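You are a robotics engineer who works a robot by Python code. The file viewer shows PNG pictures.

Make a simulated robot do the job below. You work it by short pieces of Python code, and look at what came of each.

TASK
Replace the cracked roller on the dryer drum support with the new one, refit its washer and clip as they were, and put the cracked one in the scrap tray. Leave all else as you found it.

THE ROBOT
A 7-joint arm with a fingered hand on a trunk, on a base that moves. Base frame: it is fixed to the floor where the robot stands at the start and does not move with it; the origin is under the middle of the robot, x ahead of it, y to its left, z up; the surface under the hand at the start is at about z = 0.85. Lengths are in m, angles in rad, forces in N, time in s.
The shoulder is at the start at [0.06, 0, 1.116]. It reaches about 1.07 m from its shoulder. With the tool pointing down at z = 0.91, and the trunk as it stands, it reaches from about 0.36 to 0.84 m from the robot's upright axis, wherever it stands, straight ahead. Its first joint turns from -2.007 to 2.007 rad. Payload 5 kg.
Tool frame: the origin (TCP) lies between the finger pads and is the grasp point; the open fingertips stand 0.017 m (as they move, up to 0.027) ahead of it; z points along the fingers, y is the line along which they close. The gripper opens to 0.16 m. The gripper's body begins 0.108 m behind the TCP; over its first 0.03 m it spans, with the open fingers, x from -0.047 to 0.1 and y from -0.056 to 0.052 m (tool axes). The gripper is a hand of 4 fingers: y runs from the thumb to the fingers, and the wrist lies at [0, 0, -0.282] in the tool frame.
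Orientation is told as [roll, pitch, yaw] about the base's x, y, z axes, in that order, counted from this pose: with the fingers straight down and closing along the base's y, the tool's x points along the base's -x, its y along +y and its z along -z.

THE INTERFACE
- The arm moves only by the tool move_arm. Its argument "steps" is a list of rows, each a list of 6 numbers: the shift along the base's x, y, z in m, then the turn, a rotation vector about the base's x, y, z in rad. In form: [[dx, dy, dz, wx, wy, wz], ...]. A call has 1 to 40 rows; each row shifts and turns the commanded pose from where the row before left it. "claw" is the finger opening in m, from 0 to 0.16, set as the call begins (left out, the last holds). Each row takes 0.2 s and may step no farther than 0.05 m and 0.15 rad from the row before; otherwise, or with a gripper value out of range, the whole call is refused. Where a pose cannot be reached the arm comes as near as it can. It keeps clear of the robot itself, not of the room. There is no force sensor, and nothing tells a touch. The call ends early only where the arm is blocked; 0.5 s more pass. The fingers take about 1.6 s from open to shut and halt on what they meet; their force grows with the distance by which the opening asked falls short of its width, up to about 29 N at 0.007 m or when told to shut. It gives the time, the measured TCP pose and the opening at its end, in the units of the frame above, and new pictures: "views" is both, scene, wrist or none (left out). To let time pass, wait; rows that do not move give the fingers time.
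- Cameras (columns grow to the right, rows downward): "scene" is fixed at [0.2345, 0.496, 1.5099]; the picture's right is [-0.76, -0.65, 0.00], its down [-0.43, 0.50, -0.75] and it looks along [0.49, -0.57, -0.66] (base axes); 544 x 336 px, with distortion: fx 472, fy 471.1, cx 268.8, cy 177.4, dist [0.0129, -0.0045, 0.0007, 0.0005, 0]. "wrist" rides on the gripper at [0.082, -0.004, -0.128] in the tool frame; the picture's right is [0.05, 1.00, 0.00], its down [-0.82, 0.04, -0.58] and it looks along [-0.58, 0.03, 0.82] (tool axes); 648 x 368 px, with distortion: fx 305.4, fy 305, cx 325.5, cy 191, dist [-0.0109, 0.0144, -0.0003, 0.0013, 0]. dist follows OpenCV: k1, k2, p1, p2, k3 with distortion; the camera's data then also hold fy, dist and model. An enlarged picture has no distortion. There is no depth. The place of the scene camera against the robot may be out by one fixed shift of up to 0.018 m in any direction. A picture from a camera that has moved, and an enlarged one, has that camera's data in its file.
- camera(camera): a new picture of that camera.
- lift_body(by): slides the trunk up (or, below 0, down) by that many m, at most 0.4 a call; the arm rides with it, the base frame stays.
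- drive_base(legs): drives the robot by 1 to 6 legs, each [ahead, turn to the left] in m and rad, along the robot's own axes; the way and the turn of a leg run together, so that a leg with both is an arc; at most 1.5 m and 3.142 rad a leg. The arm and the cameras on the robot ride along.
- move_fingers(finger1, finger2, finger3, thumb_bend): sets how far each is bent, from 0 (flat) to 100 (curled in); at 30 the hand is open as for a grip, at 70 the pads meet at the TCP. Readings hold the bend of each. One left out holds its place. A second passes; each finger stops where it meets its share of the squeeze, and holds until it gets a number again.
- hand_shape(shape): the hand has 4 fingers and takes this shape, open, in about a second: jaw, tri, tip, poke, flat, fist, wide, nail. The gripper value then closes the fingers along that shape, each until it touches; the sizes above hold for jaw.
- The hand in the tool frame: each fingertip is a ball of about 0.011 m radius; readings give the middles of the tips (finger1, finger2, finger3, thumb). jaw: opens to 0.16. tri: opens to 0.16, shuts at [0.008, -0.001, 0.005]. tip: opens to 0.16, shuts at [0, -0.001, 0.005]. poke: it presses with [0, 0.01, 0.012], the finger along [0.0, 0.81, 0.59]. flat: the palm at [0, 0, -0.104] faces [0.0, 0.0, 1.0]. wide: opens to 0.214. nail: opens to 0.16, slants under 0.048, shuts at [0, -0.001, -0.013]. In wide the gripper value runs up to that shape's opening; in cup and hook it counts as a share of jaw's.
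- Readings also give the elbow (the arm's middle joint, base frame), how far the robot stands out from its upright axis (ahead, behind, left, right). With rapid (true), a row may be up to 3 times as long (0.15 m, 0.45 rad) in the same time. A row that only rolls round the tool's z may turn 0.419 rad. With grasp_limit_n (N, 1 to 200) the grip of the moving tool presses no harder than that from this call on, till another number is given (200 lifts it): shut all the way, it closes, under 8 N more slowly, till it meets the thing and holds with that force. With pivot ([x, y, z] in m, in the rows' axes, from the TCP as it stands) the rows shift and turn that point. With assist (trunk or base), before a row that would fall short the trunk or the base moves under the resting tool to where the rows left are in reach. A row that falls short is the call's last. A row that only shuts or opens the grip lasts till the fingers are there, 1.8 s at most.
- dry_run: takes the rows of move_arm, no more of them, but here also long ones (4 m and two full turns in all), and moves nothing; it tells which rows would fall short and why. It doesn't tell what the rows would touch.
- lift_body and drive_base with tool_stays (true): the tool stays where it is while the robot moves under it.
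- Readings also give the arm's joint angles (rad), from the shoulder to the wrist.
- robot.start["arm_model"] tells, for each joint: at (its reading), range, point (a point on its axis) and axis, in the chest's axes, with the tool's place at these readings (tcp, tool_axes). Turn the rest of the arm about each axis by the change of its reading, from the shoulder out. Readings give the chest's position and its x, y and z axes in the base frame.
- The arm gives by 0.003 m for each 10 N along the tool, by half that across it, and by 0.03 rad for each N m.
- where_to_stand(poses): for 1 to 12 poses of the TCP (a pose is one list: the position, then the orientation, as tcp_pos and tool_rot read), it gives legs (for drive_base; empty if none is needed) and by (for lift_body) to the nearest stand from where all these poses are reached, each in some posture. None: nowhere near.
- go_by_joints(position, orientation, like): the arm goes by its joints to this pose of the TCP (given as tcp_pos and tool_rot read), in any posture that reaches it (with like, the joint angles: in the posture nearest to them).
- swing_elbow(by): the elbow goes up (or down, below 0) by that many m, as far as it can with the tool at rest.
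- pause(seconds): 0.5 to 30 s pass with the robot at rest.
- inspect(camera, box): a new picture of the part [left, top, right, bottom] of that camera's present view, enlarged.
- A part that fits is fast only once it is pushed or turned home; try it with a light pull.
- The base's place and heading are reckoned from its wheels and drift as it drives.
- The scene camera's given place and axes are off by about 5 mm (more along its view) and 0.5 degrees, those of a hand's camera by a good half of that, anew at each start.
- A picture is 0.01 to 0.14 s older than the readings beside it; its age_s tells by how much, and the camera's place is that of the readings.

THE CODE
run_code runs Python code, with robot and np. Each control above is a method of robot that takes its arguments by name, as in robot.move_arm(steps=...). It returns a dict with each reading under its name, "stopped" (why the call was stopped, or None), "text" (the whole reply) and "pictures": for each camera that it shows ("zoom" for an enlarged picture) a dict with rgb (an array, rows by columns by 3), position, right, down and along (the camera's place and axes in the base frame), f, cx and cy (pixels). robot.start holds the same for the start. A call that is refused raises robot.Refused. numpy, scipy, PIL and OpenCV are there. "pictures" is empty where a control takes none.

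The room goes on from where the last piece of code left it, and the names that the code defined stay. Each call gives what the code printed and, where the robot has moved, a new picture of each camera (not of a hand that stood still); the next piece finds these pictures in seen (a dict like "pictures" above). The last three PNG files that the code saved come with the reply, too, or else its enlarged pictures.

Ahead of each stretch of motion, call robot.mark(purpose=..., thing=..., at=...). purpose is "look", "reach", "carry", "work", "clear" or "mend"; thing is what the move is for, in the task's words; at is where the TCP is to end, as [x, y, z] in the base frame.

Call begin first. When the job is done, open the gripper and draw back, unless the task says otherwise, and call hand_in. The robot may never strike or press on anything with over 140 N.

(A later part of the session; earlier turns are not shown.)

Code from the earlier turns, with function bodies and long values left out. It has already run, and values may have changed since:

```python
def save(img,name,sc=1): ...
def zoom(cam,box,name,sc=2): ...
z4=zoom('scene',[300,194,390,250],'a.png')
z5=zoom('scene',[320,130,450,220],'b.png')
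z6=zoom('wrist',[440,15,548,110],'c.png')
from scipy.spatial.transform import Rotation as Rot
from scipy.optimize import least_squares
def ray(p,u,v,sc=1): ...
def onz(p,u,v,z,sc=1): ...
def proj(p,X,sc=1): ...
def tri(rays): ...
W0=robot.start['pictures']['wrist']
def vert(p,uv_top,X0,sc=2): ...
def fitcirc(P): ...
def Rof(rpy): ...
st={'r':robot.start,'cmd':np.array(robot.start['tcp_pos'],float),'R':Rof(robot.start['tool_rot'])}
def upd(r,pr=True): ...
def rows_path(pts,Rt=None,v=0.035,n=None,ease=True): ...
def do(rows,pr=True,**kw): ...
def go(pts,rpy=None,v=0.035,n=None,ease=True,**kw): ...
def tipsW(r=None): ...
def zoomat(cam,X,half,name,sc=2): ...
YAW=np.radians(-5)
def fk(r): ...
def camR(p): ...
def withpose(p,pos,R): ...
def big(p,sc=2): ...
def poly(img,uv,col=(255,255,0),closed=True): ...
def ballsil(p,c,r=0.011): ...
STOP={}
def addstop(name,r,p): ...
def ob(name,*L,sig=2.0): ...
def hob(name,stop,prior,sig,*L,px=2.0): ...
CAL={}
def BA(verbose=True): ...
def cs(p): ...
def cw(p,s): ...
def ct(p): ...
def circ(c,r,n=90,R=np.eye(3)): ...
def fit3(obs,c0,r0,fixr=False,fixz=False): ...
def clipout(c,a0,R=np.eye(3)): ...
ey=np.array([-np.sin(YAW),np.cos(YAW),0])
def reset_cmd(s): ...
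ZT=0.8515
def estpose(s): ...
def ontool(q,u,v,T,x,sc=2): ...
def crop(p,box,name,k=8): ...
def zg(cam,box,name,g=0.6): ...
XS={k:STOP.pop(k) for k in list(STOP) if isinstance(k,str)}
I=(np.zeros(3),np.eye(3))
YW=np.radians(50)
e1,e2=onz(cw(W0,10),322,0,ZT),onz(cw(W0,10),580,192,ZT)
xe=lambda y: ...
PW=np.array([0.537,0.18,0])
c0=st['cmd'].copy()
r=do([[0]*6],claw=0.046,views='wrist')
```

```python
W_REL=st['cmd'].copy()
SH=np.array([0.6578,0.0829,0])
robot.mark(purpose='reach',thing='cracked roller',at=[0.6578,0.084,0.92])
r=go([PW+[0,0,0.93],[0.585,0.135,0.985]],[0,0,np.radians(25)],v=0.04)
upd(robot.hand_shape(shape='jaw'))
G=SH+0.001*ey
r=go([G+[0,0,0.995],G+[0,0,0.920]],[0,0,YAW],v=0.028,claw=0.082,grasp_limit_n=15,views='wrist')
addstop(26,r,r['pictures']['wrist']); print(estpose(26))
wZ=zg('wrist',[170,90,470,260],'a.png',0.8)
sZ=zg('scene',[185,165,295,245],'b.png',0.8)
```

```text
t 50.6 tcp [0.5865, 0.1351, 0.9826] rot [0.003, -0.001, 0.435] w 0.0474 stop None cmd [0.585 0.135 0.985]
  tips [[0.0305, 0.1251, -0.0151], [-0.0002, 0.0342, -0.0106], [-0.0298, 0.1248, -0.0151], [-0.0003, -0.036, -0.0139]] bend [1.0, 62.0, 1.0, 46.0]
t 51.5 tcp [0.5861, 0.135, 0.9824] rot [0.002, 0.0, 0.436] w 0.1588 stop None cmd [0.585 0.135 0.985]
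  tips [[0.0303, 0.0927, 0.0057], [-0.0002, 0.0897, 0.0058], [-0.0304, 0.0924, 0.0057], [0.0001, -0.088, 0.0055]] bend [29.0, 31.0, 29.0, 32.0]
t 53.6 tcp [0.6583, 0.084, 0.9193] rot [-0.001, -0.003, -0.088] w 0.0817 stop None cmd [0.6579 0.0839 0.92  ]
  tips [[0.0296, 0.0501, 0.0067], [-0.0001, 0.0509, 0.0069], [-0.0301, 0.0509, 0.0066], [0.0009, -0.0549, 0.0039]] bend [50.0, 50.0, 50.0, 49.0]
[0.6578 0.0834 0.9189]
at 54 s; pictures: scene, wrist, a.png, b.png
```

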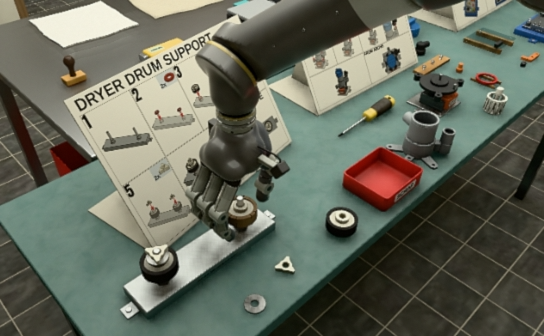

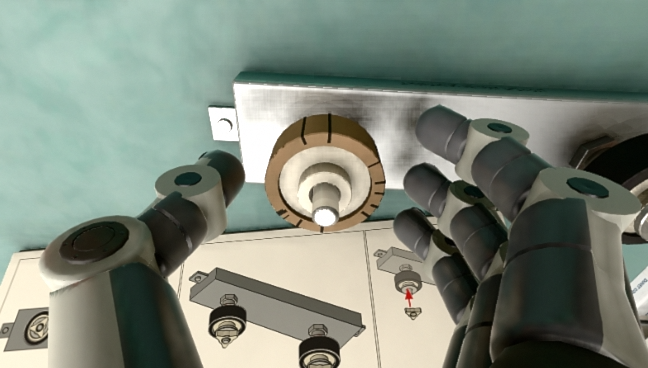

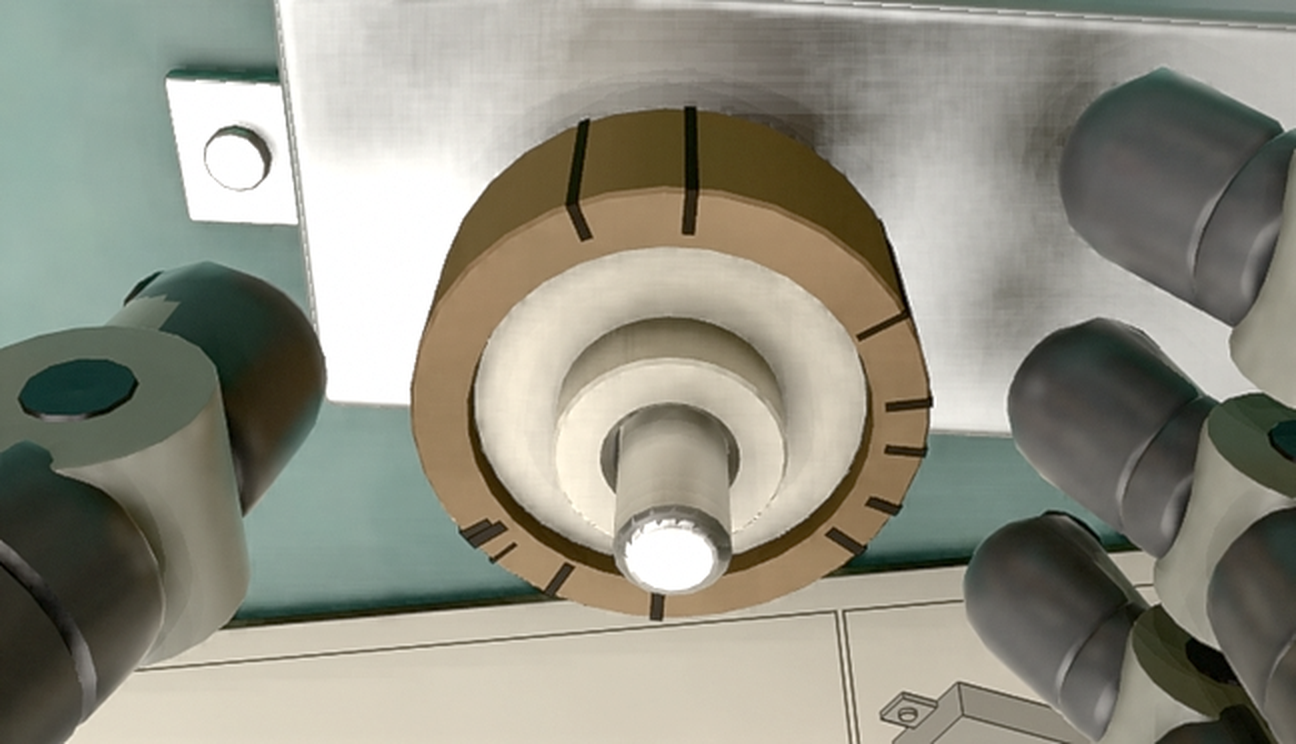

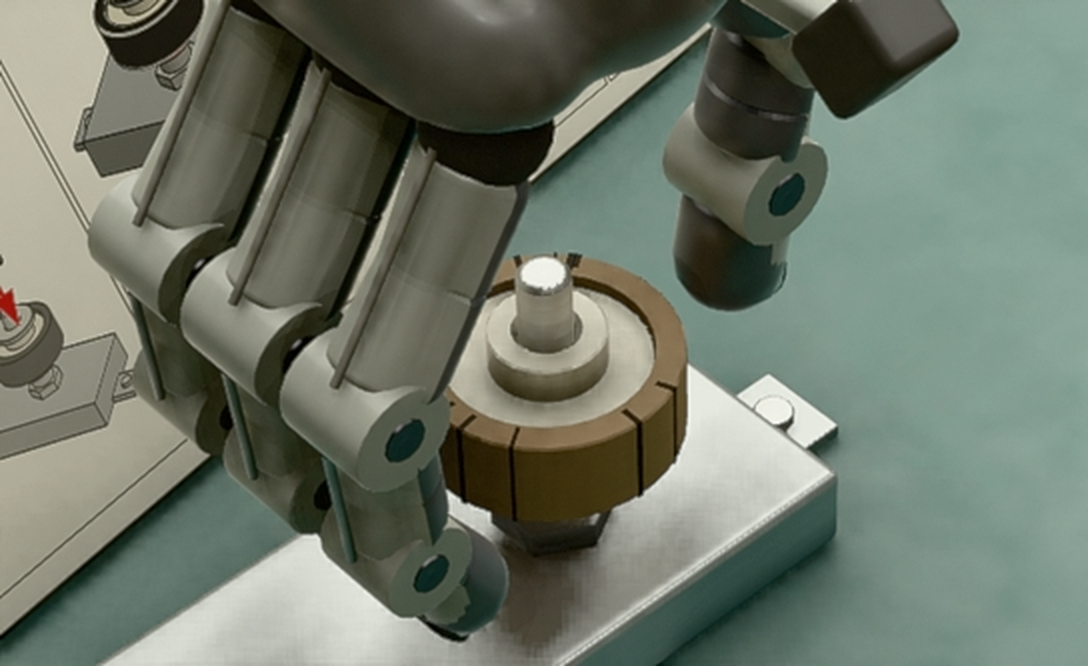

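```python
ob('rivet',(26,wZ,236,160)); ob('tab1',(26,wZ,167,78)); ob('tab2',(26,wZ,189,219)); ob('shaft',(26,wZ,669,556),sig=3)
hob('tcap26',26,[0.0127,-0.06,-0.012],[0.0007,1,1],('s',sZ,788,194),(26,wZ,78,388))
for s in (21,22,23,24,25): XS[s]=STOP.pop(s)
d=BA(False); t,R=CAL['T'][26]; print(t,CAL['P']['shaft'],R.T@(CAL['P']['shaft']-t))
print('hub top',fit3([(cs(sZ),[(486,335),(500,360),(545,376),(590,362),(608,330),(595,302)]),(cw(wZ,26),[(555,450),(580,392),(620,366),(672,358),(730,371),(770,405),(786,455),(770,503),(575,503)])],[0.657,0.083,0.93],0.012))
print('hole',fit3([(cw(wZ,26),[(600,455),(612,425),(640,408),(672,404),(705,411),(730,430),(740,458),(731,487),(612,487)])],[0.657,0.083,0.9298],0.007,fixz=True))
r=do([[0]*6,[0]*6],claw=0.0,grasp_limit_n=12,views='wrist')
addstop(27,r,r['pictures']['wrist']); print(estpose(27))
wa=zg('wrist',[170,90,470,260],'a.png',0.8)
sa=zg('scene',[185,165,295,245],'b.png',0.8)
```

```text
[0.6578 0.0837 0.9192] [0.6578 0.0827 0.9452] [-0.0001 -0.001  -0.026 ]
hub top (array([0.6575, 0.0827, 0.9286]), np.float64(0.012861976464605985), array([-0.07, -0.06,  0.46,  0.24, -0.01,  0.36, -0.13, -0.1 , -0.07,
       -0.22, -0.15, -0.22, -0.12,  0.2 , -0.13]))
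hole (array([0.6572, 0.0827, 0.9298]), np.float64(0.007615588931725774), array([ 0.07,  0.2 ,  0.01, -0.16, -0.07,  0.03,  0.04,  0.06, -0.18]))
t 55.5 tcp [0.6582, 0.0839, 0.9197] rot [-0.001, -0.003, -0.086] w 0.0484 stop None cmd [0.6579 0.0839 0.92  ]
  tips [[0.0301, 0.0264, 0.0057], [0.0004, 0.0398, 0.0068], [-0.0296, 0.0236, 0.0067], [-0.0001, -0.0417, 0.0037]] bend [62.0, 55.0, 63.0, 55.0]
[0.6578 0.0833 0.9196]
at 55 s; pictures: scene, wrist, a.png, b.png
```

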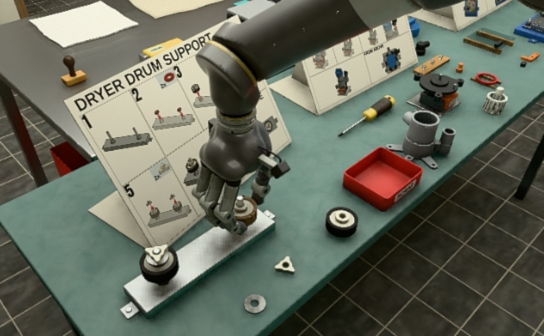

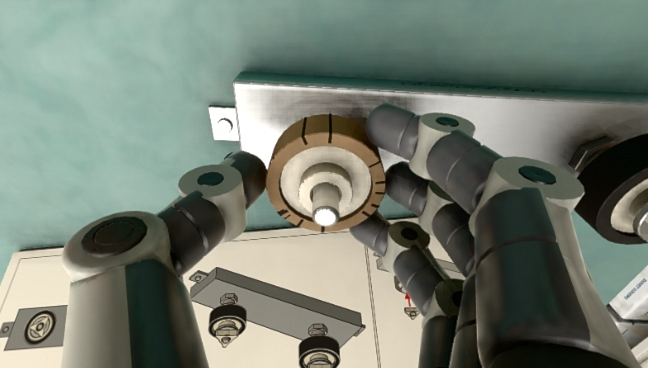

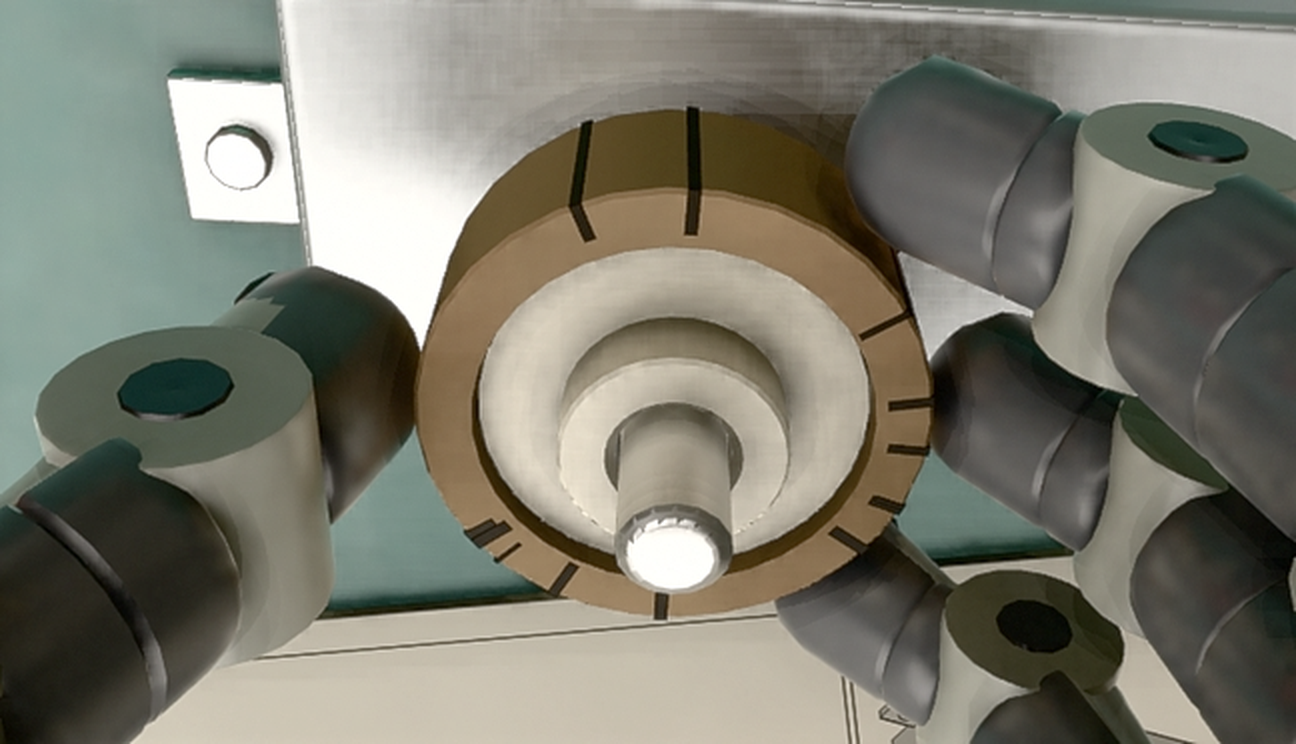

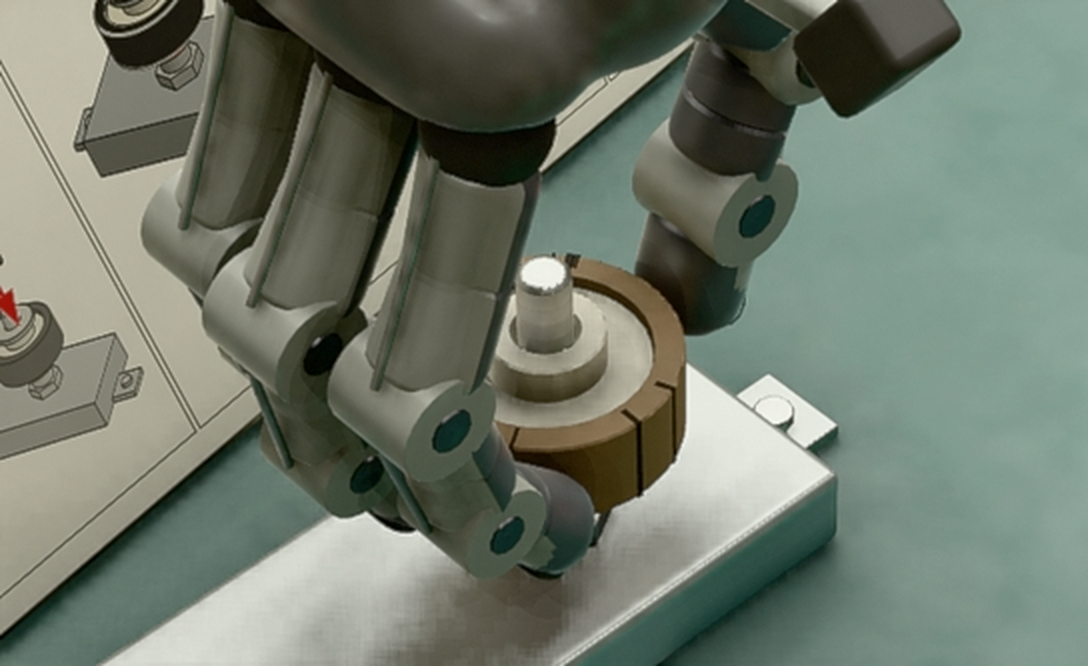

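```python
PO=np.array([0.64,-0.075,0])
robot.mark(purpose='carry',thing='cracked roller',at=[0.64,-0.075,0.875])
r=do([[0,0,z,0,0,0] for z in (0.002,0.004,0.006,0.008,0.01,0.011,0.011,0.010)],views='wrist')
addstop(28,r,r['pictures']['wrist']); print(estpose(28))
wb=zg('wrist',[170,90,470,260],'a.png',0.8)
sb=zg('scene',[185,150,295,250],'b.png',0.8)
```

```text
t 57.6 tcp [0.6566, 0.0862, 0.9843] rot [0.001, -0.003, -0.086] w 0.0439 stop None cmd [0.6579 0.0839 0.982 ]
  tips [[0.031, 0.0213, 0.006], [0.0006, 0.0369, 0.0061], [-0.0301, 0.0215, 0.0071], [0.0002, -0.0395, 0.0052]] bend [64.0, 57.0, 65.0, 56.0]
[0.6573 0.0853 0.9833]
at 58 s; pictures: scene, wrist, a.png, b.png
```

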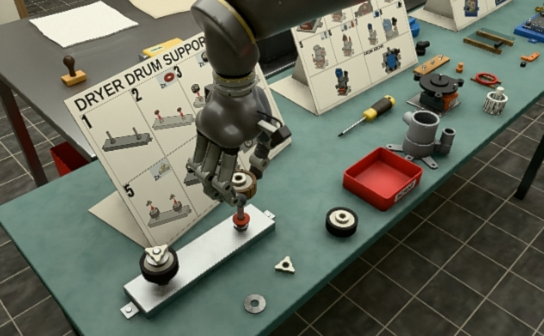

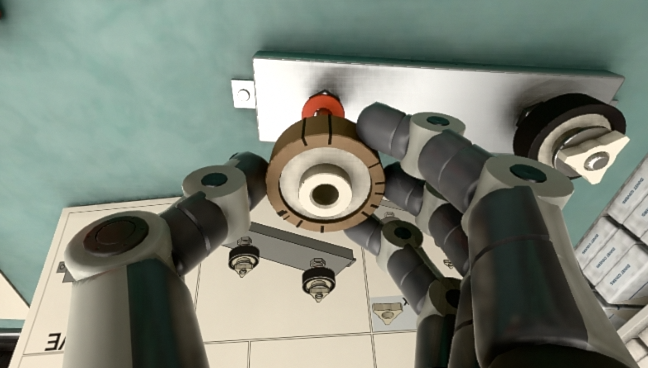

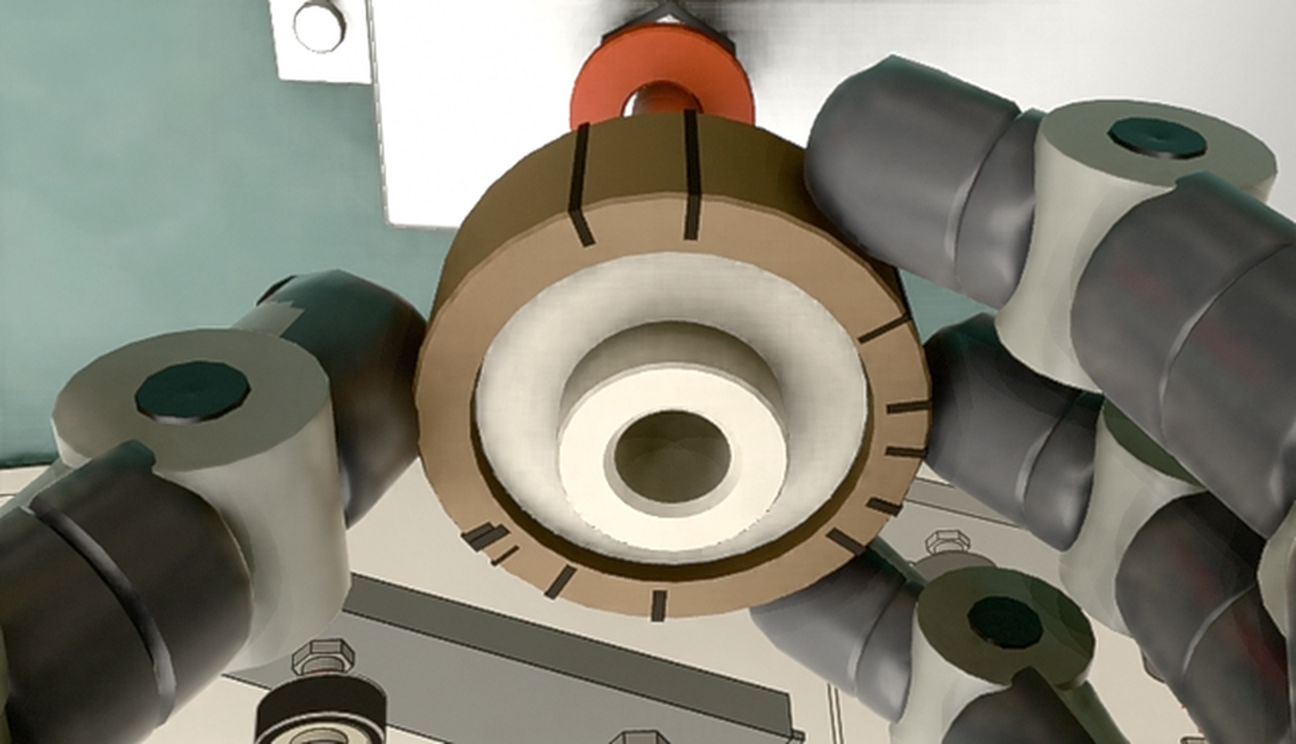

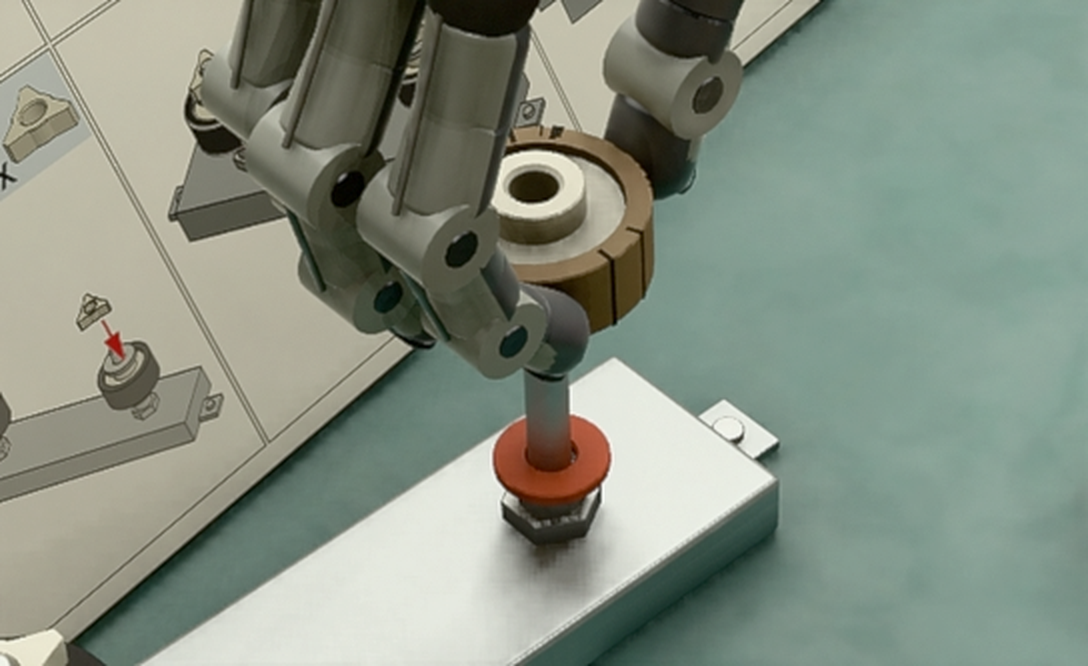

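```python
ob('rivet',(28,wb,318,28)); ob('tab2',(28,wb,279,78))
hob('tcap28',28,[0.0127,-0.06,-0.012],[0.0007,1,1],('s',sb,707,96),(28,wb,192,391))
XS[27]=STOP.pop(27)
d=BA(False); t,R=CAL['T'][28]; print(t)
print('red',fit3([(cs(sb),[(493,460),(505,485),(550,501),(595,486),(611,456),(598,428),(505,432)]),(cw(wb,28),[(571,105),(590,55),(625,31),(665,23),(710,36),(745,75),(754,110)])],[0.657,0.083,0.896],0.014))
print('old hub',fit3([(cs(sb),[(497,207),(535,220),(570,208),(585,182),(570,159),(535,151),(500,160)]),(cw(wb,28),[(558,455),(582,398),(622,373),(672,365),(730,379),(770,412),(788,460),(770,510),(725,541),(668,551),(610,536),(572,503)])],[0.657,0.083,0.99],0.012))
print('new tyre',fit3([(cs(z4),[(322,265),(350,200),(420,160),(490,153),(580,173),(670,230),(700,300),(670,372),(600,412),(520,422),(420,397),(345,335)]),(cw(z6,0),[(392,460),(430,320),(520,205),(630,133),(750,112),(870,148),(932,270),(905,420),(810,555),(700,627),(590,653),(470,620),(410,545)])],[0.53,-0.05,0.878],0.029))
print('new hub',fit3([(cs(z4),[(431,255),(450,215),(505,195),(565,211),(597,262),(575,302),(520,319),(460,300)]),(cw(z6,0),[(560,435),(590,360),(650,305),(720,286),(785,315),(803,375),(775,455),(715,510),(645,528),(580,500)])],[0.53,-0.05,0.884],0.012))
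print('new tyre bottom',vert(cs(z4),(505,518),onz(cs(z4),520,422,0.879,2)))
```

```text
[0.6573 0.0855 0.9833]
red (array([0.6571, 0.0825, 0.8938]), np.float64(0.016019789632450182), array([-0.04,  0.06,  0.2 , -0.04, -0.14,  0.27,  0.16, -0.36,  0.08,
       -0.02,  0.14,  0.11, -0.18, -0.23]))
old hub (array([0.6575, 0.0846, 0.993 ]), np.float64(0.012762508235339098), array([-0.5 ,  0.71,  0.19,  0.04,  0.21, -0.12, -0.07, -0.2 ,  0.01,
       -0.03, -0.15, -0.27, -0.28,  0.04,  0.24,  0.12,  0.11,  0.04,
       -0.06]))
new tyre (array([ 0.5291, -0.0524,  0.8786]), np.float64(0.029153547826347954), array([-0.04,  0.25,  0.26, -0.21, -0.82,  0.15,  0.31, -0.04, -0.26,
       -0.09, -0.06, -0.25,  0.13,  0.12,  0.09,  0.21, -0.17,  0.25,
        0.02, -0.15,  0.19,  0.16,  0.13, -0.04, -0.14]))
new hub (array([ 0.529 , -0.0525,  0.8847]), np.float64(0.012987527360719536), array([-0.07, -0.33,  0.38,  0.49, -0.24, -0.27,  0.41,  0.39, -0.01,
       -0.06,  0.02, -0.07, -0.13, -0.17,  0.01,  0.07, -0.2 , -0.21]))
new tyre bottom [ 0.5111 -0.029   0.8572]
at 58 s; pictures: none, as the robot has not moved
```

```python
TR=np.array([onz(cs(z5),u,v,0.891,2) for u,v in [(243,312),(512,124),(824,293),(552,506)]]); print(TR,TR.mean(0))
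print('rim z',vert(cs(z5),(552,506),onz(cs(z5),540,604,ZT,2)))
c0=st['cmd'].copy()
r=go([[0.643,-0.06,0.982],PO+[0,0,0.93],PO+[0,0,0.879]],v=0.035)
r=go(PO+[0,0,0.8752],n=1)
robot.mark(purpose='clear',thing='cracked roller',at=[0.64,-0.075,0.93])
r=do([[0]*6],claw=0.078,views='wrist')
addstop(29,r,r['pictures']['wrist']); print(estpose(29))
wc_=zg('wrist',[170,90,470,260],'a.png',0.8)
```

```text
[[ 0.5926 -0.1506  0.891 ]
 [ 0.5814 -0.2734  0.891 ]
 [ 0.477  -0.2638  0.891 ]
 [ 0.4897 -0.1393  0.891 ]] [ 0.5352 -0.2068  0.891 ]
rim z [ 0.4915 -0.144   0.8865]
t 59.9 tcp [0.6412, -0.0756, 0.8786] rot [0.001, -0.002, -0.086] w 0.0441 stop None cmd [ 0.64  -0.075  0.879]
  tips [[0.031, 0.0213, 0.006], [0.0006, 0.0369, 0.0061], [-0.0299, 0.0218, 0.006], [0.0002, -0.0395, 0.0052]] bend [64.0, 57.0, 65.0, 56.0]
t 60.4 tcp [0.6394, -0.0743, 0.8759] rot [0.001, -0.002, -0.086] w 0.0441 stop None cmd [ 0.64   -0.075   0.8752]
  tips [[0.031, 0.0213, 0.006], [0.0006, 0.0369, 0.0061], [-0.0299, 0.0218, 0.006], [0.0002, -0.0395, 0.0052]] bend [64.0, 57.0, 65.0, 56.0]
t 61.8 tcp [0.6402, -0.0754, 0.8769] rot [0.001, -0.003, -0.086] w 0.0791 stop None cmd [ 0.64   -0.075   0.8752]
  tips [[0.0305, 0.0503, 0.0053], [0.0001, 0.0497, 0.0066], [-0.0302, 0.0502, 0.0053], [-0.0007, -0.0521, 0.0045]] bend [50.0, 50.0, 50.0, 50.0]
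[ 0.6402 -0.0749  0.8761]
at 62 s; pictures: scene, wrist, a.png
```

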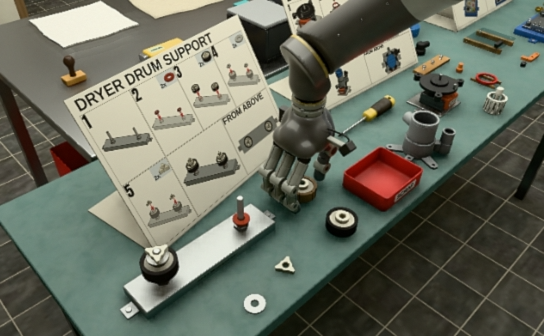

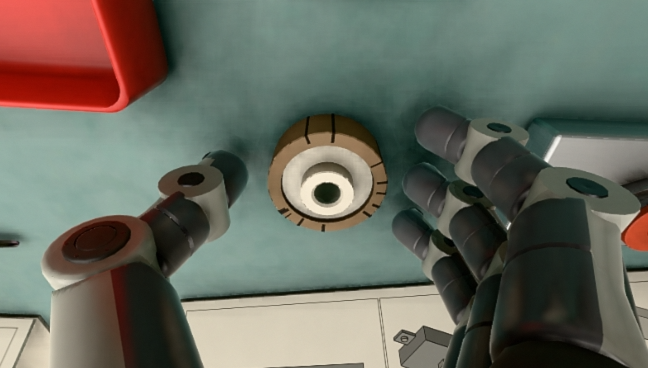

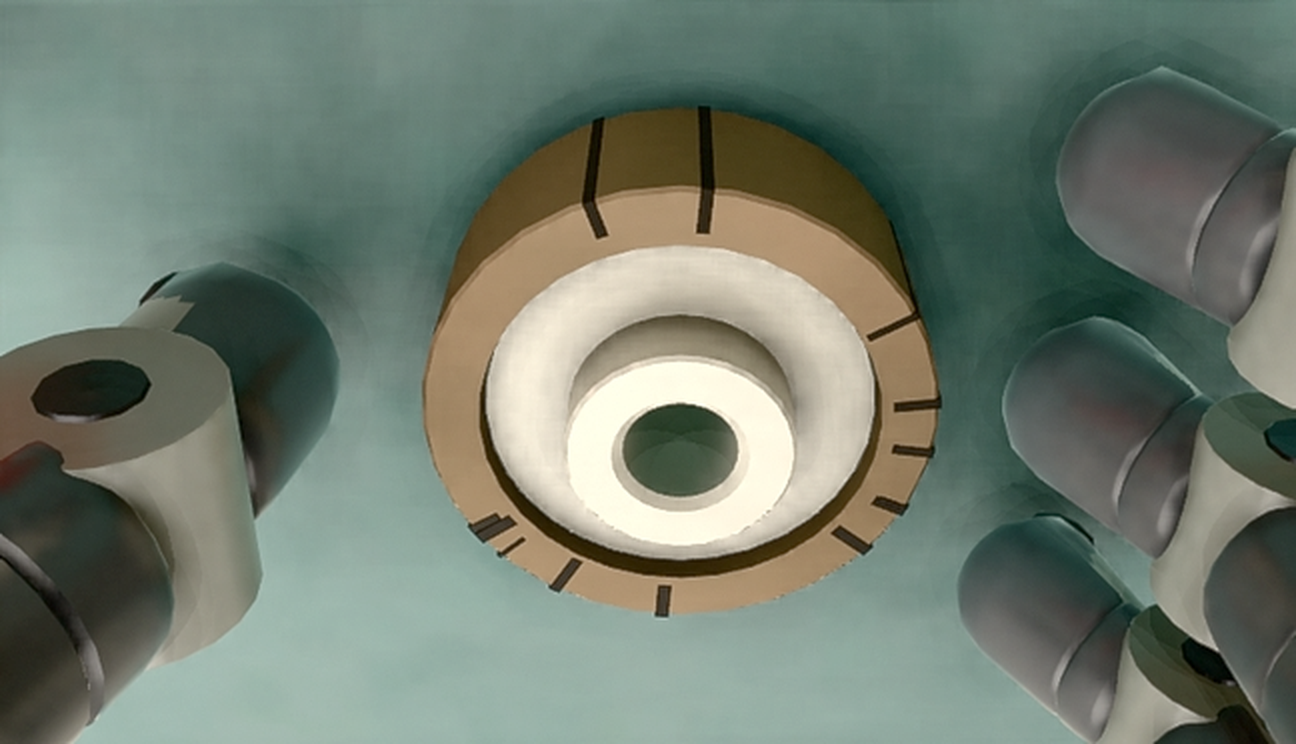

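```python
NR=np.array([0.529,-0.0525,0])+0.001*ey
robot.mark(purpose='reach',thing='new roller',at=(NR+[0,0,0.875]).tolist())
r=go([PO+[0,0,0.93],NR+[0,0,0.93],NR+[0,0,0.875]],v=0.028,views='wrist')
addstop(30,r,r['pictures']['wrist']); print(estpose(30))
wd=zg('wrist',[170,90,470,260],'a.png',0.8)
```

```text
t 64.1 tcp [0.5315, -0.0508, 0.8762] rot [-0.001, -0.003, -0.086] w 0.079 stop None cmd [ 0.5291 -0.0515  0.875 ]
  tips [[0.0305, 0.0503, 0.0053], [0.0001, 0.0497, 0.0066], [-0.0302, 0.0502, 0.0053], [-0.0007, -0.0521, 0.0045]] bend [50.0, 50.0, 50.0, 50.0]
[ 0.5303 -0.0515  0.8758]
at 64 s; pictures: scene, wrist, a.png
```

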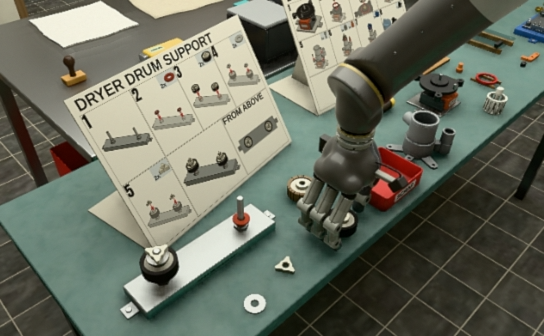

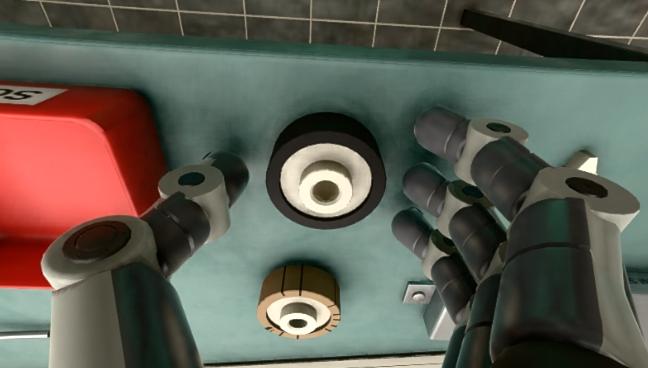

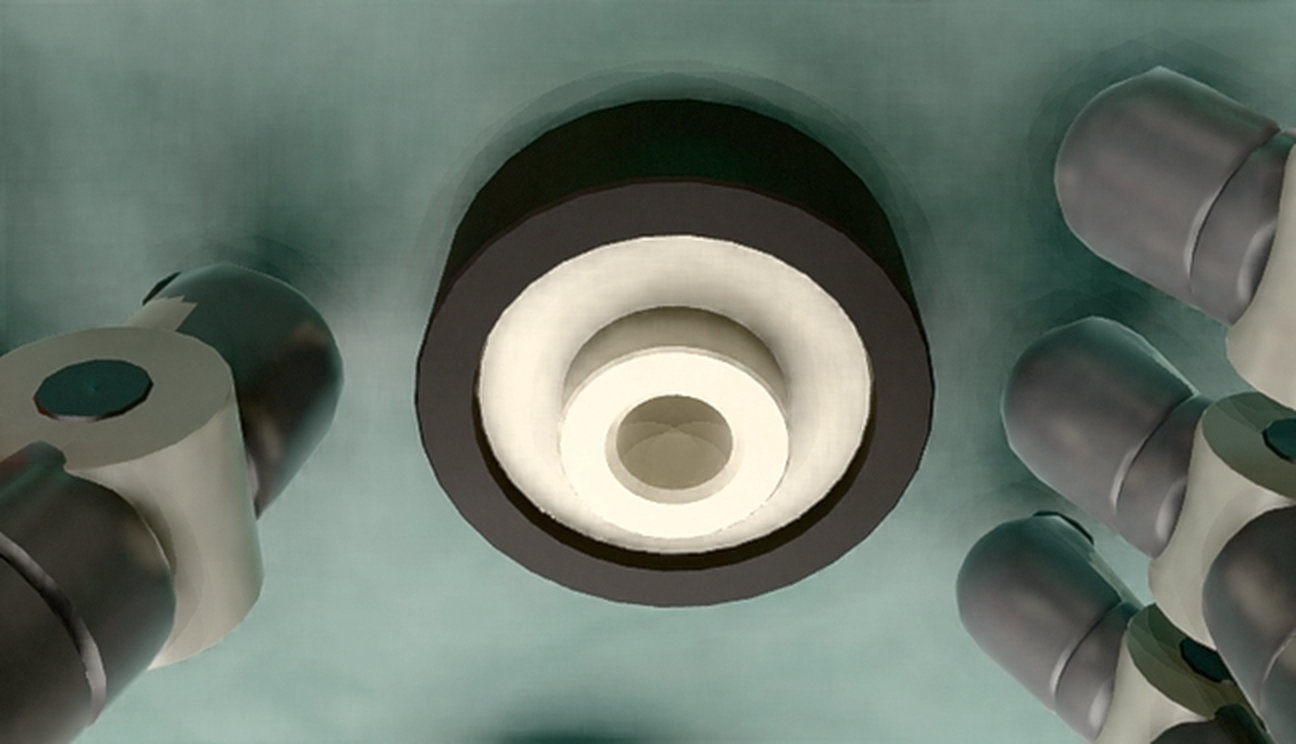

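```python
r=do([[0]*6,[0]*6,[0]*6],claw=0.0,grasp_limit_n=12)
G=SH+0.001*ey
robot.mark(purpose='carry',thing='new roller',at=(G+[0,0,0.9195]).tolist())
r=go([NR+[0,0,0.96],[0.60,0.03,0.992],G+[0,0,0.988],G+[0,0,0.976]],v=0.03)
r=do([[0]*6],views='wrist')
addstop(31,r,r['pictures']['wrist']); print(estpose(31))
we=zg('wrist',[170,70,470,240],'a.png',0.8)
se=zg('scene',[195,160,285,245],'b.png',0.8)
```

```text
t 66.2 tcp [0.5313, -0.0506, 0.8764] rot [0.001, -0.003, -0.086] w 0.0462 stop None cmd [ 0.5291 -0.0515  0.875 ]
  tips [[0.0299, 0.0241, 0.0068], [0.0007, 0.0382, 0.0063], [-0.0303, 0.023, 0.0058], [-0.0003, -0.042, 0.0037]] bend [63.0, 56.0, 64.0, 56.0]
t 69.2 tcp [0.6595, 0.0861, 0.9748] rot [-0.001, -0.002, -0.086] w 0.0437 stop None cmd [0.6579 0.0839 0.976 ]
  tips [[0.0295, 0.0233, 0.0063], [0.0009, 0.0363, 0.0056], [-0.0306, 0.0208, 0.0063], [-0.0004, -0.04, 0.0033]] bend [64.0, 57.0, 65.0, 56.0]
t 69.5 tcp [0.6596, 0.086, 0.9751] rot [-0.001, -0.003, -0.086] w 0.0437 stop None cmd [0.6579 0.0839 0.976 ]
  tips [[0.0295, 0.0233, 0.0063], [0.0009, 0.0363, 0.0056], [-0.0306, 0.0208, 0.0063], [-0.0004, -0.04, 0.0033]] bend [64.0, 57.0, 65.0, 56.0]
[0.6589 0.085  0.976 ]
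at 70 s; pictures: scene, wrist, a.png, b.png
```

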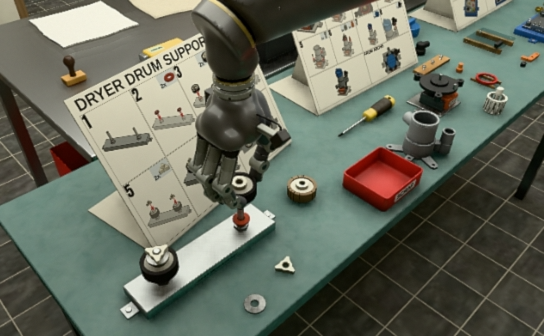

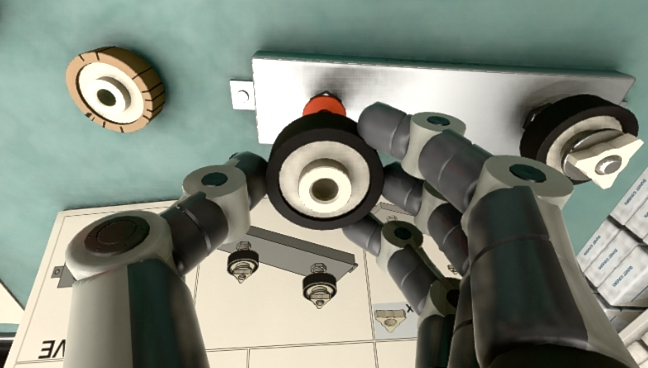

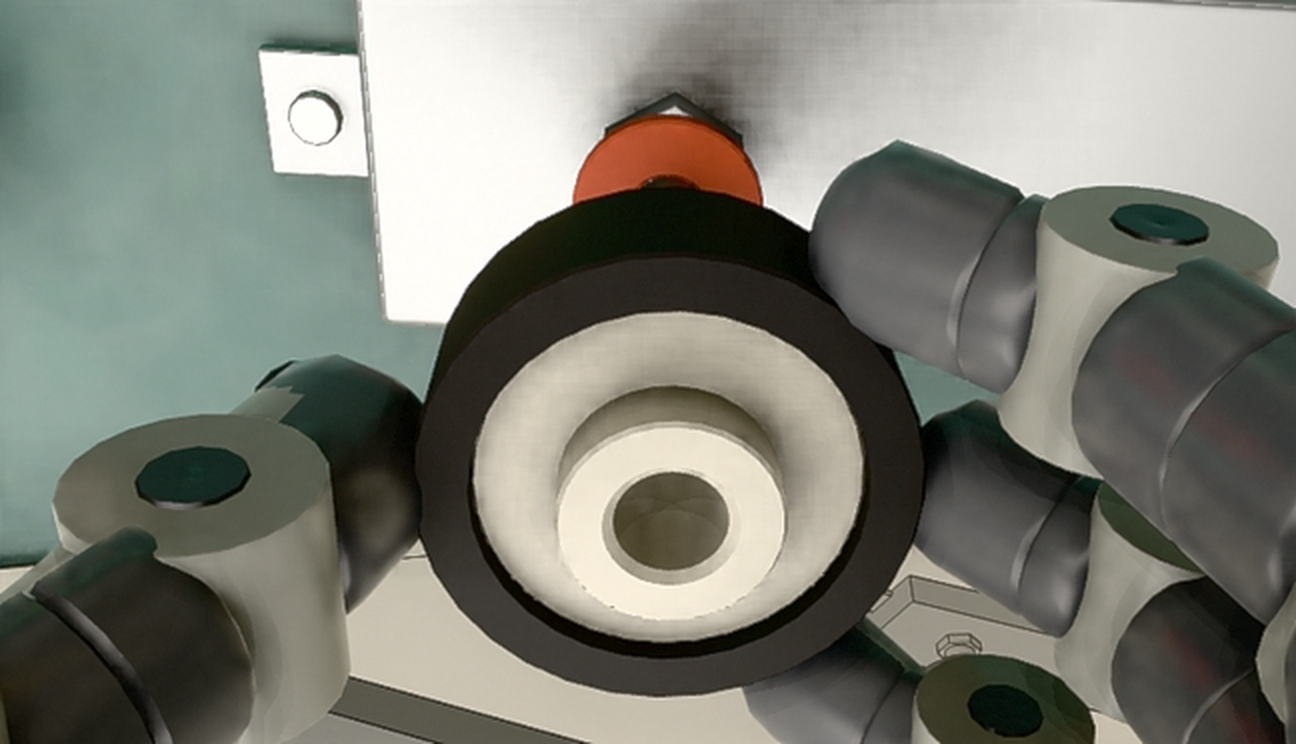

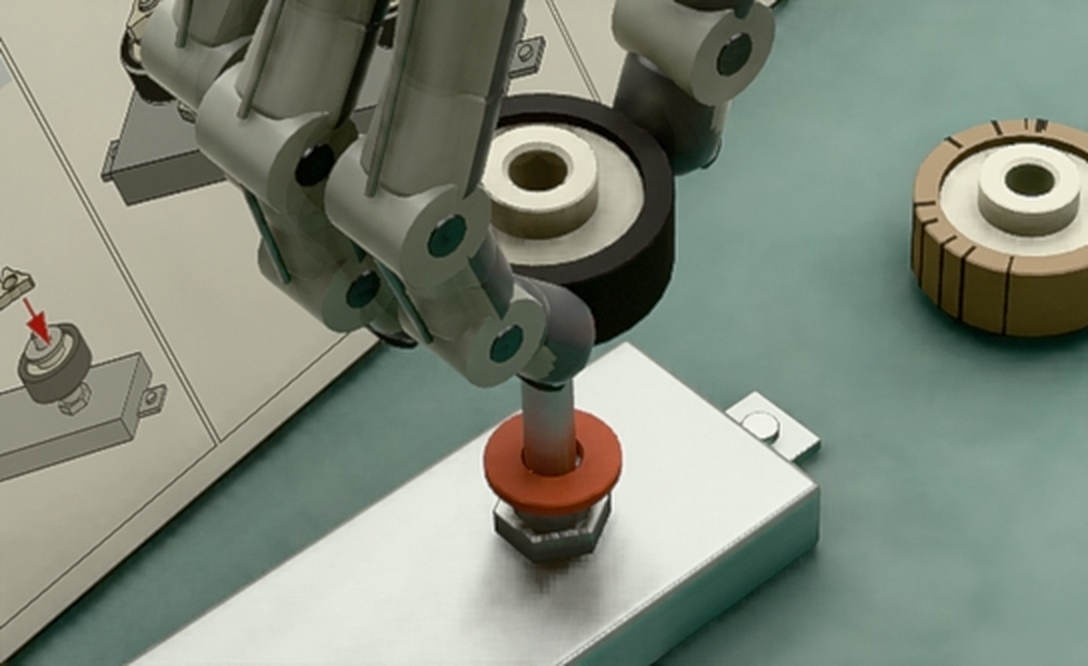

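```python
ob('rivet',(31,we,314,119)); ob('tab1',(31,we,260,50)); ob('tab2',(31,we,273,172))
hob('tcap31',31,[0.0127,-0.06,-0.012],[0.0007,1,1],('s',se,735,54),(31,we,192,476))
hob('f1cap31',31,[0.0405,0.04,-0.012],[0.0007,1,1],('s',se,507,344),(31,we,1160,222))
XS[29]=STOP.pop(29);XS[30]=STOP.pop(30)
d=BA(False); t,R=CAL['T'][31]; print(t,CAL['P']['shaft'])
def fitpose(obs,c0,tilt=True):
    # obs: list of (cam, dz, radius, pts)
    def res(x):
        Rm=Rot.from_rotvec([x[3],x[4],0]).as_matrix();n=Rm[:,2];E=[]
        for q,dz,rad,pts in obs:
            c=x[:3]+dz*n
            for u,v in pts:
                o,dd=ray(q,u,v,2);X=o+dd*((c-o)@n)/(dd@n);E.append((np.linalg.norm(X-c)-rad)*1000/0.2)
        return np.r_[E,x[3:]/(0.1 if tilt else 1e-4)]
    s=least_squares(res,np.r_[c0,0,0],x_scale=0.001,loss='soft_l1');sd=np.sqrt(np.diag(np.linalg.inv(s.jac.T@s.jac)))
    return s.x[:3],Rot.from_rotvec([s.x[3],s.x[4],0]).as_matrix()[:,2],sd,np.round(s.fun*0.2,2)
qs,qw=cs(se),cw(we,31)
c,n,sd,e=fitpose([(qs,0,0.0128,[(540,125),(577,138),(598,170),(580,199),(540,212),(497,198),(502,135)]),
 (qs,-0.006,0.0293,[(520,95),(600,103),(655,140),(675,190),(655,237),(610,268),(555,281)]),
 (qw,0,0.0128,[(557,520),(580,462),(620,437),(672,429),(730,444),(768,477),(785,525),(768,575),(722,609),(668,620),(610,605),(572,570)]),
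 (qw,-0.006,0.0293,[(416,470),(445,375),(520,303),(600,266),(680,258),(780,281),(860,340),(910,420),(922,490),(895,580),(825,650),(740,686),(660,696),(560,676),(470,615),(428,545)])],[0.658,0.083,0.985])
print(c,n,sd,e); print('bottom',c-0.034*n,'offset from shaft',(c-0.034*n-CAL['P']['shaft']))
print('shaft axis low',fit3([(qs,[(523,455),(530,468),(550,475),(570,468),(577,455)])],[0.6578,0.0827,0.8945],0.006,fixz=True))
```

```text
[0.6586 0.0847 0.9762] [0.6578 0.0828 0.9452]
[0.6576 0.0835 0.984 ] [-0.0372  0.0138  0.9992] [0.0001 0.0001 0.0002 0.0056 0.0041] [ 0.19 -0.45  0.39  0.89  1.14 -0.14 -0.41  0.1   0.44  0.08  0.37  0.25
 -0.1  -0.57 -0.39  0.06 -0.02 -0.16 -0.18 -0.15  0.09  0.12 -0.1  -0.12
 -0.31 -0.52 -0.49 -0.33 -0.4   0.01  0.03 -0.13 -0.68 -0.64 -0.27  0.09
  0.04 -0.11  0.08  0.08 -0.13 -0.45 -0.03 -0.07]
bottom [0.6589 0.083  0.95  ] offset from shaft [0.001  0.0002 0.0049]
shaft axis low (array([0.658 , 0.0826, 0.8945]), np.float64(0.006178084550003992), array([ 0.07, -0.13,  0.08,  0.01, -0.03]))
at 70 s; pictures: none, as the robot has not moved
```

```python
feat=[(0.0293,672,99,672,187),(0.0293,672,180,672,258),(0.0225,672,236,672,312),(0.013,672,306,672,386),(0.0128,672,353,672,429),(-0.0128,672,539,668,620),(-0.0225,672,553,668,641),(-0.0225,672,571,668,657),(-0.0293,672,606,665,696)]
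q0,q1=ct(wd),ct(we)
c_flat,_,e=fit3([(q0,[(560,445),(582,385),(622,360),(675,353),(730,366),(770,398),(789,445),(772,495),(725,529),(672,539),(612,524),(574,490)])],[0,0,-0.0089],0.0128,fixz=True);print(c_flat,_,e)
M=np.array([ontool(q0,u,v,I,c_flat[0]+rad) for rad,u,v,_,_ in feat]);print(M)
def res(x):
    X=c_flat+x[:3]+(M-c_flat)@Rot.from_rotvec([0,x[3],0]).as_matrix().T
    return np.r_[(proj(q1,X,2)-np.array([f[3:] for f in feat]))[:,1],(x[2]-0.001)/0.001,x[1]/0.001]
s=least_squares(res,np.zeros(4),x_scale=0.001);print(s.x,np.round(s.fun,1))
Rr=Rot.from_rotvec([0,s.x[3],0]).as_matrix();ax=R@Rr@np.array([0,0,-1.]);print('axis',ax,'top',t+R@(c_flat+s.x[:3]))
```

```text
[ 0.0007 -0.0008 -0.0089] 0.012654889910064375 [-0.16  0.28  0.2  -0.11 -0.16 -0.17  0.11  0.12  0.01  0.04 -0.02 -0.14]
[[ 0.03   -0.0026  0.0195]
 [ 0.03   -0.0025 -0.0029]
 [ 0.0232 -0.0021 -0.0018]
 [ 0.0137 -0.0016  0.0002]
 [ 0.0135 -0.0016 -0.0094]
 [-0.0121 -0.0002 -0.0088]
 [-0.0218  0.0002  0.0002]
 [-0.0218  0.0003 -0.0032]
 [-0.0286  0.0006 -0.0021]]
[ 0.0003 -0.      0.0011 -0.0508] [ 0.2 -1.6  1.8  0.2 -0.7  1.1 -0.3  0.6 -1.2  0.1 -0. ]
axis [-0.0535  0.0041  0.9986] top [0.6576 0.084  0.9841]
at 70 s; pictures: none, as the robot has not moved
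```

```python
r=go([0.6582,0.0838,0.9735],[0.01,0.048,YAW],n=3)
r=do([[0,0,-z,0,0,0] for z in (0.002,0.002,0.002,0.003,0.004)],views='wrist')
addstop(32,r,r['pictures']['wrist']); print(estpose(32))
wf=zg('wrist',[170,70,470,240],'a.png',0.8)
sf=zg('scene',[195,160,285,245],'b.png',0.8)
```

```text
t 70.6 tcp [0.6607, 0.0837, 0.9729] rot [0.011, 0.045, -0.087] w 0.0437 stop None cmd [0.6582 0.0838 0.9735]
  tips [[0.0295, 0.0233, 0.0063], [0.0009, 0.0363, 0.0056], [-0.0306, 0.0208, 0.0063], [-0.0004, -0.04, 0.0033]] bend [64.0, 57.0, 65.0, 56.0]
t 72.1 tcp [0.6583, 0.0846, 0.9589] rot [0.011, 0.045, -0.087] w 0.0437 stop None cmd [0.6582 0.0838 0.9605]
  tips [[0.0295, 0.0233, 0.0063], [0.0009, 0.0363, 0.0056], [-0.0306, 0.0208, 0.0063], [-0.0004, -0.04, 0.0033]] bend [64.0, 57.0, 65.0, 56.0]
[0.6579 0.0847 0.9596]
at 72 s; pictures: scene, wrist, a.png, b.png
```

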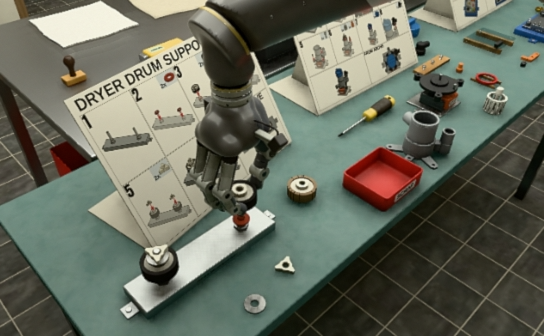

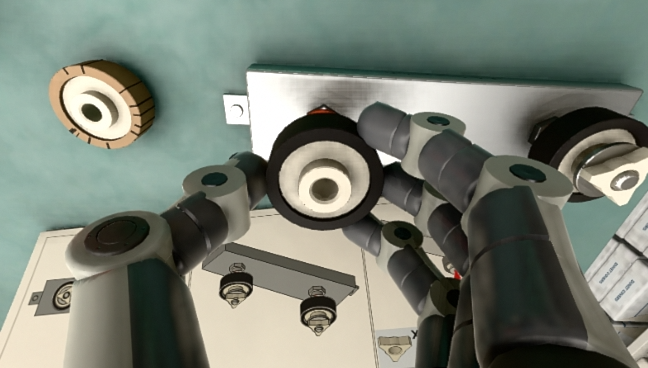

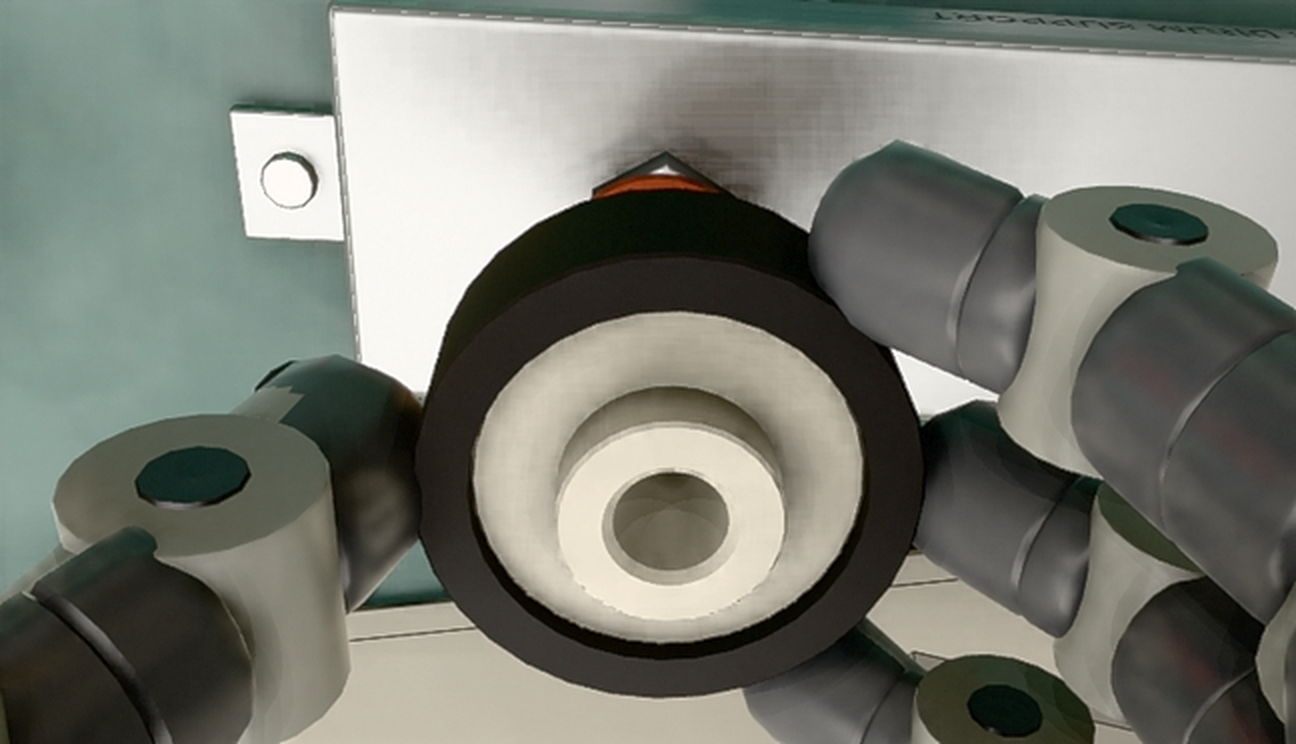

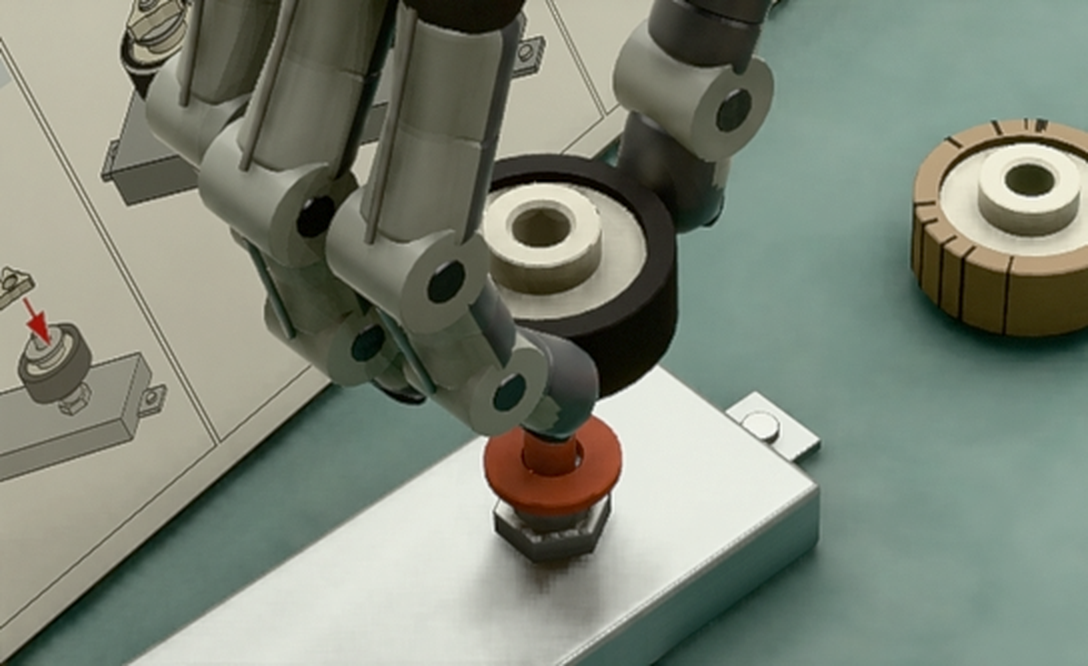

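```python
r=do([[0,-0.0002,-0.005,0,0,0]]+[[0,0,-z,0,0,0] for z in (0.008,0.009,0.008,0.005,0.003,0.0017)],views='wrist')
wg=zg('wrist',[170,90,470,260],'a.png',0.8)
print(fk(r))
```

```text
t 74.0 tcp [0.6604, 0.0846, 0.9209] rot [0.011, 0.045, -0.087] w 0.0437 stop None cmd [0.6582 0.0836 0.9208]
  tips [[0.0295, 0.0233, 0.0063], [0.0009, 0.0363, 0.0056], [-0.0306, 0.0208, 0.0063], [-0.0004, -0.04, 0.0033]] bend [64.0, 57.0, 65.0, 56.0]
(array([0.6579, 0.0844, 0.9216]), array([ 0.0128,  0.0466, -0.087 ]))
at 74 s; pictures: scene, wrist, a.png
```

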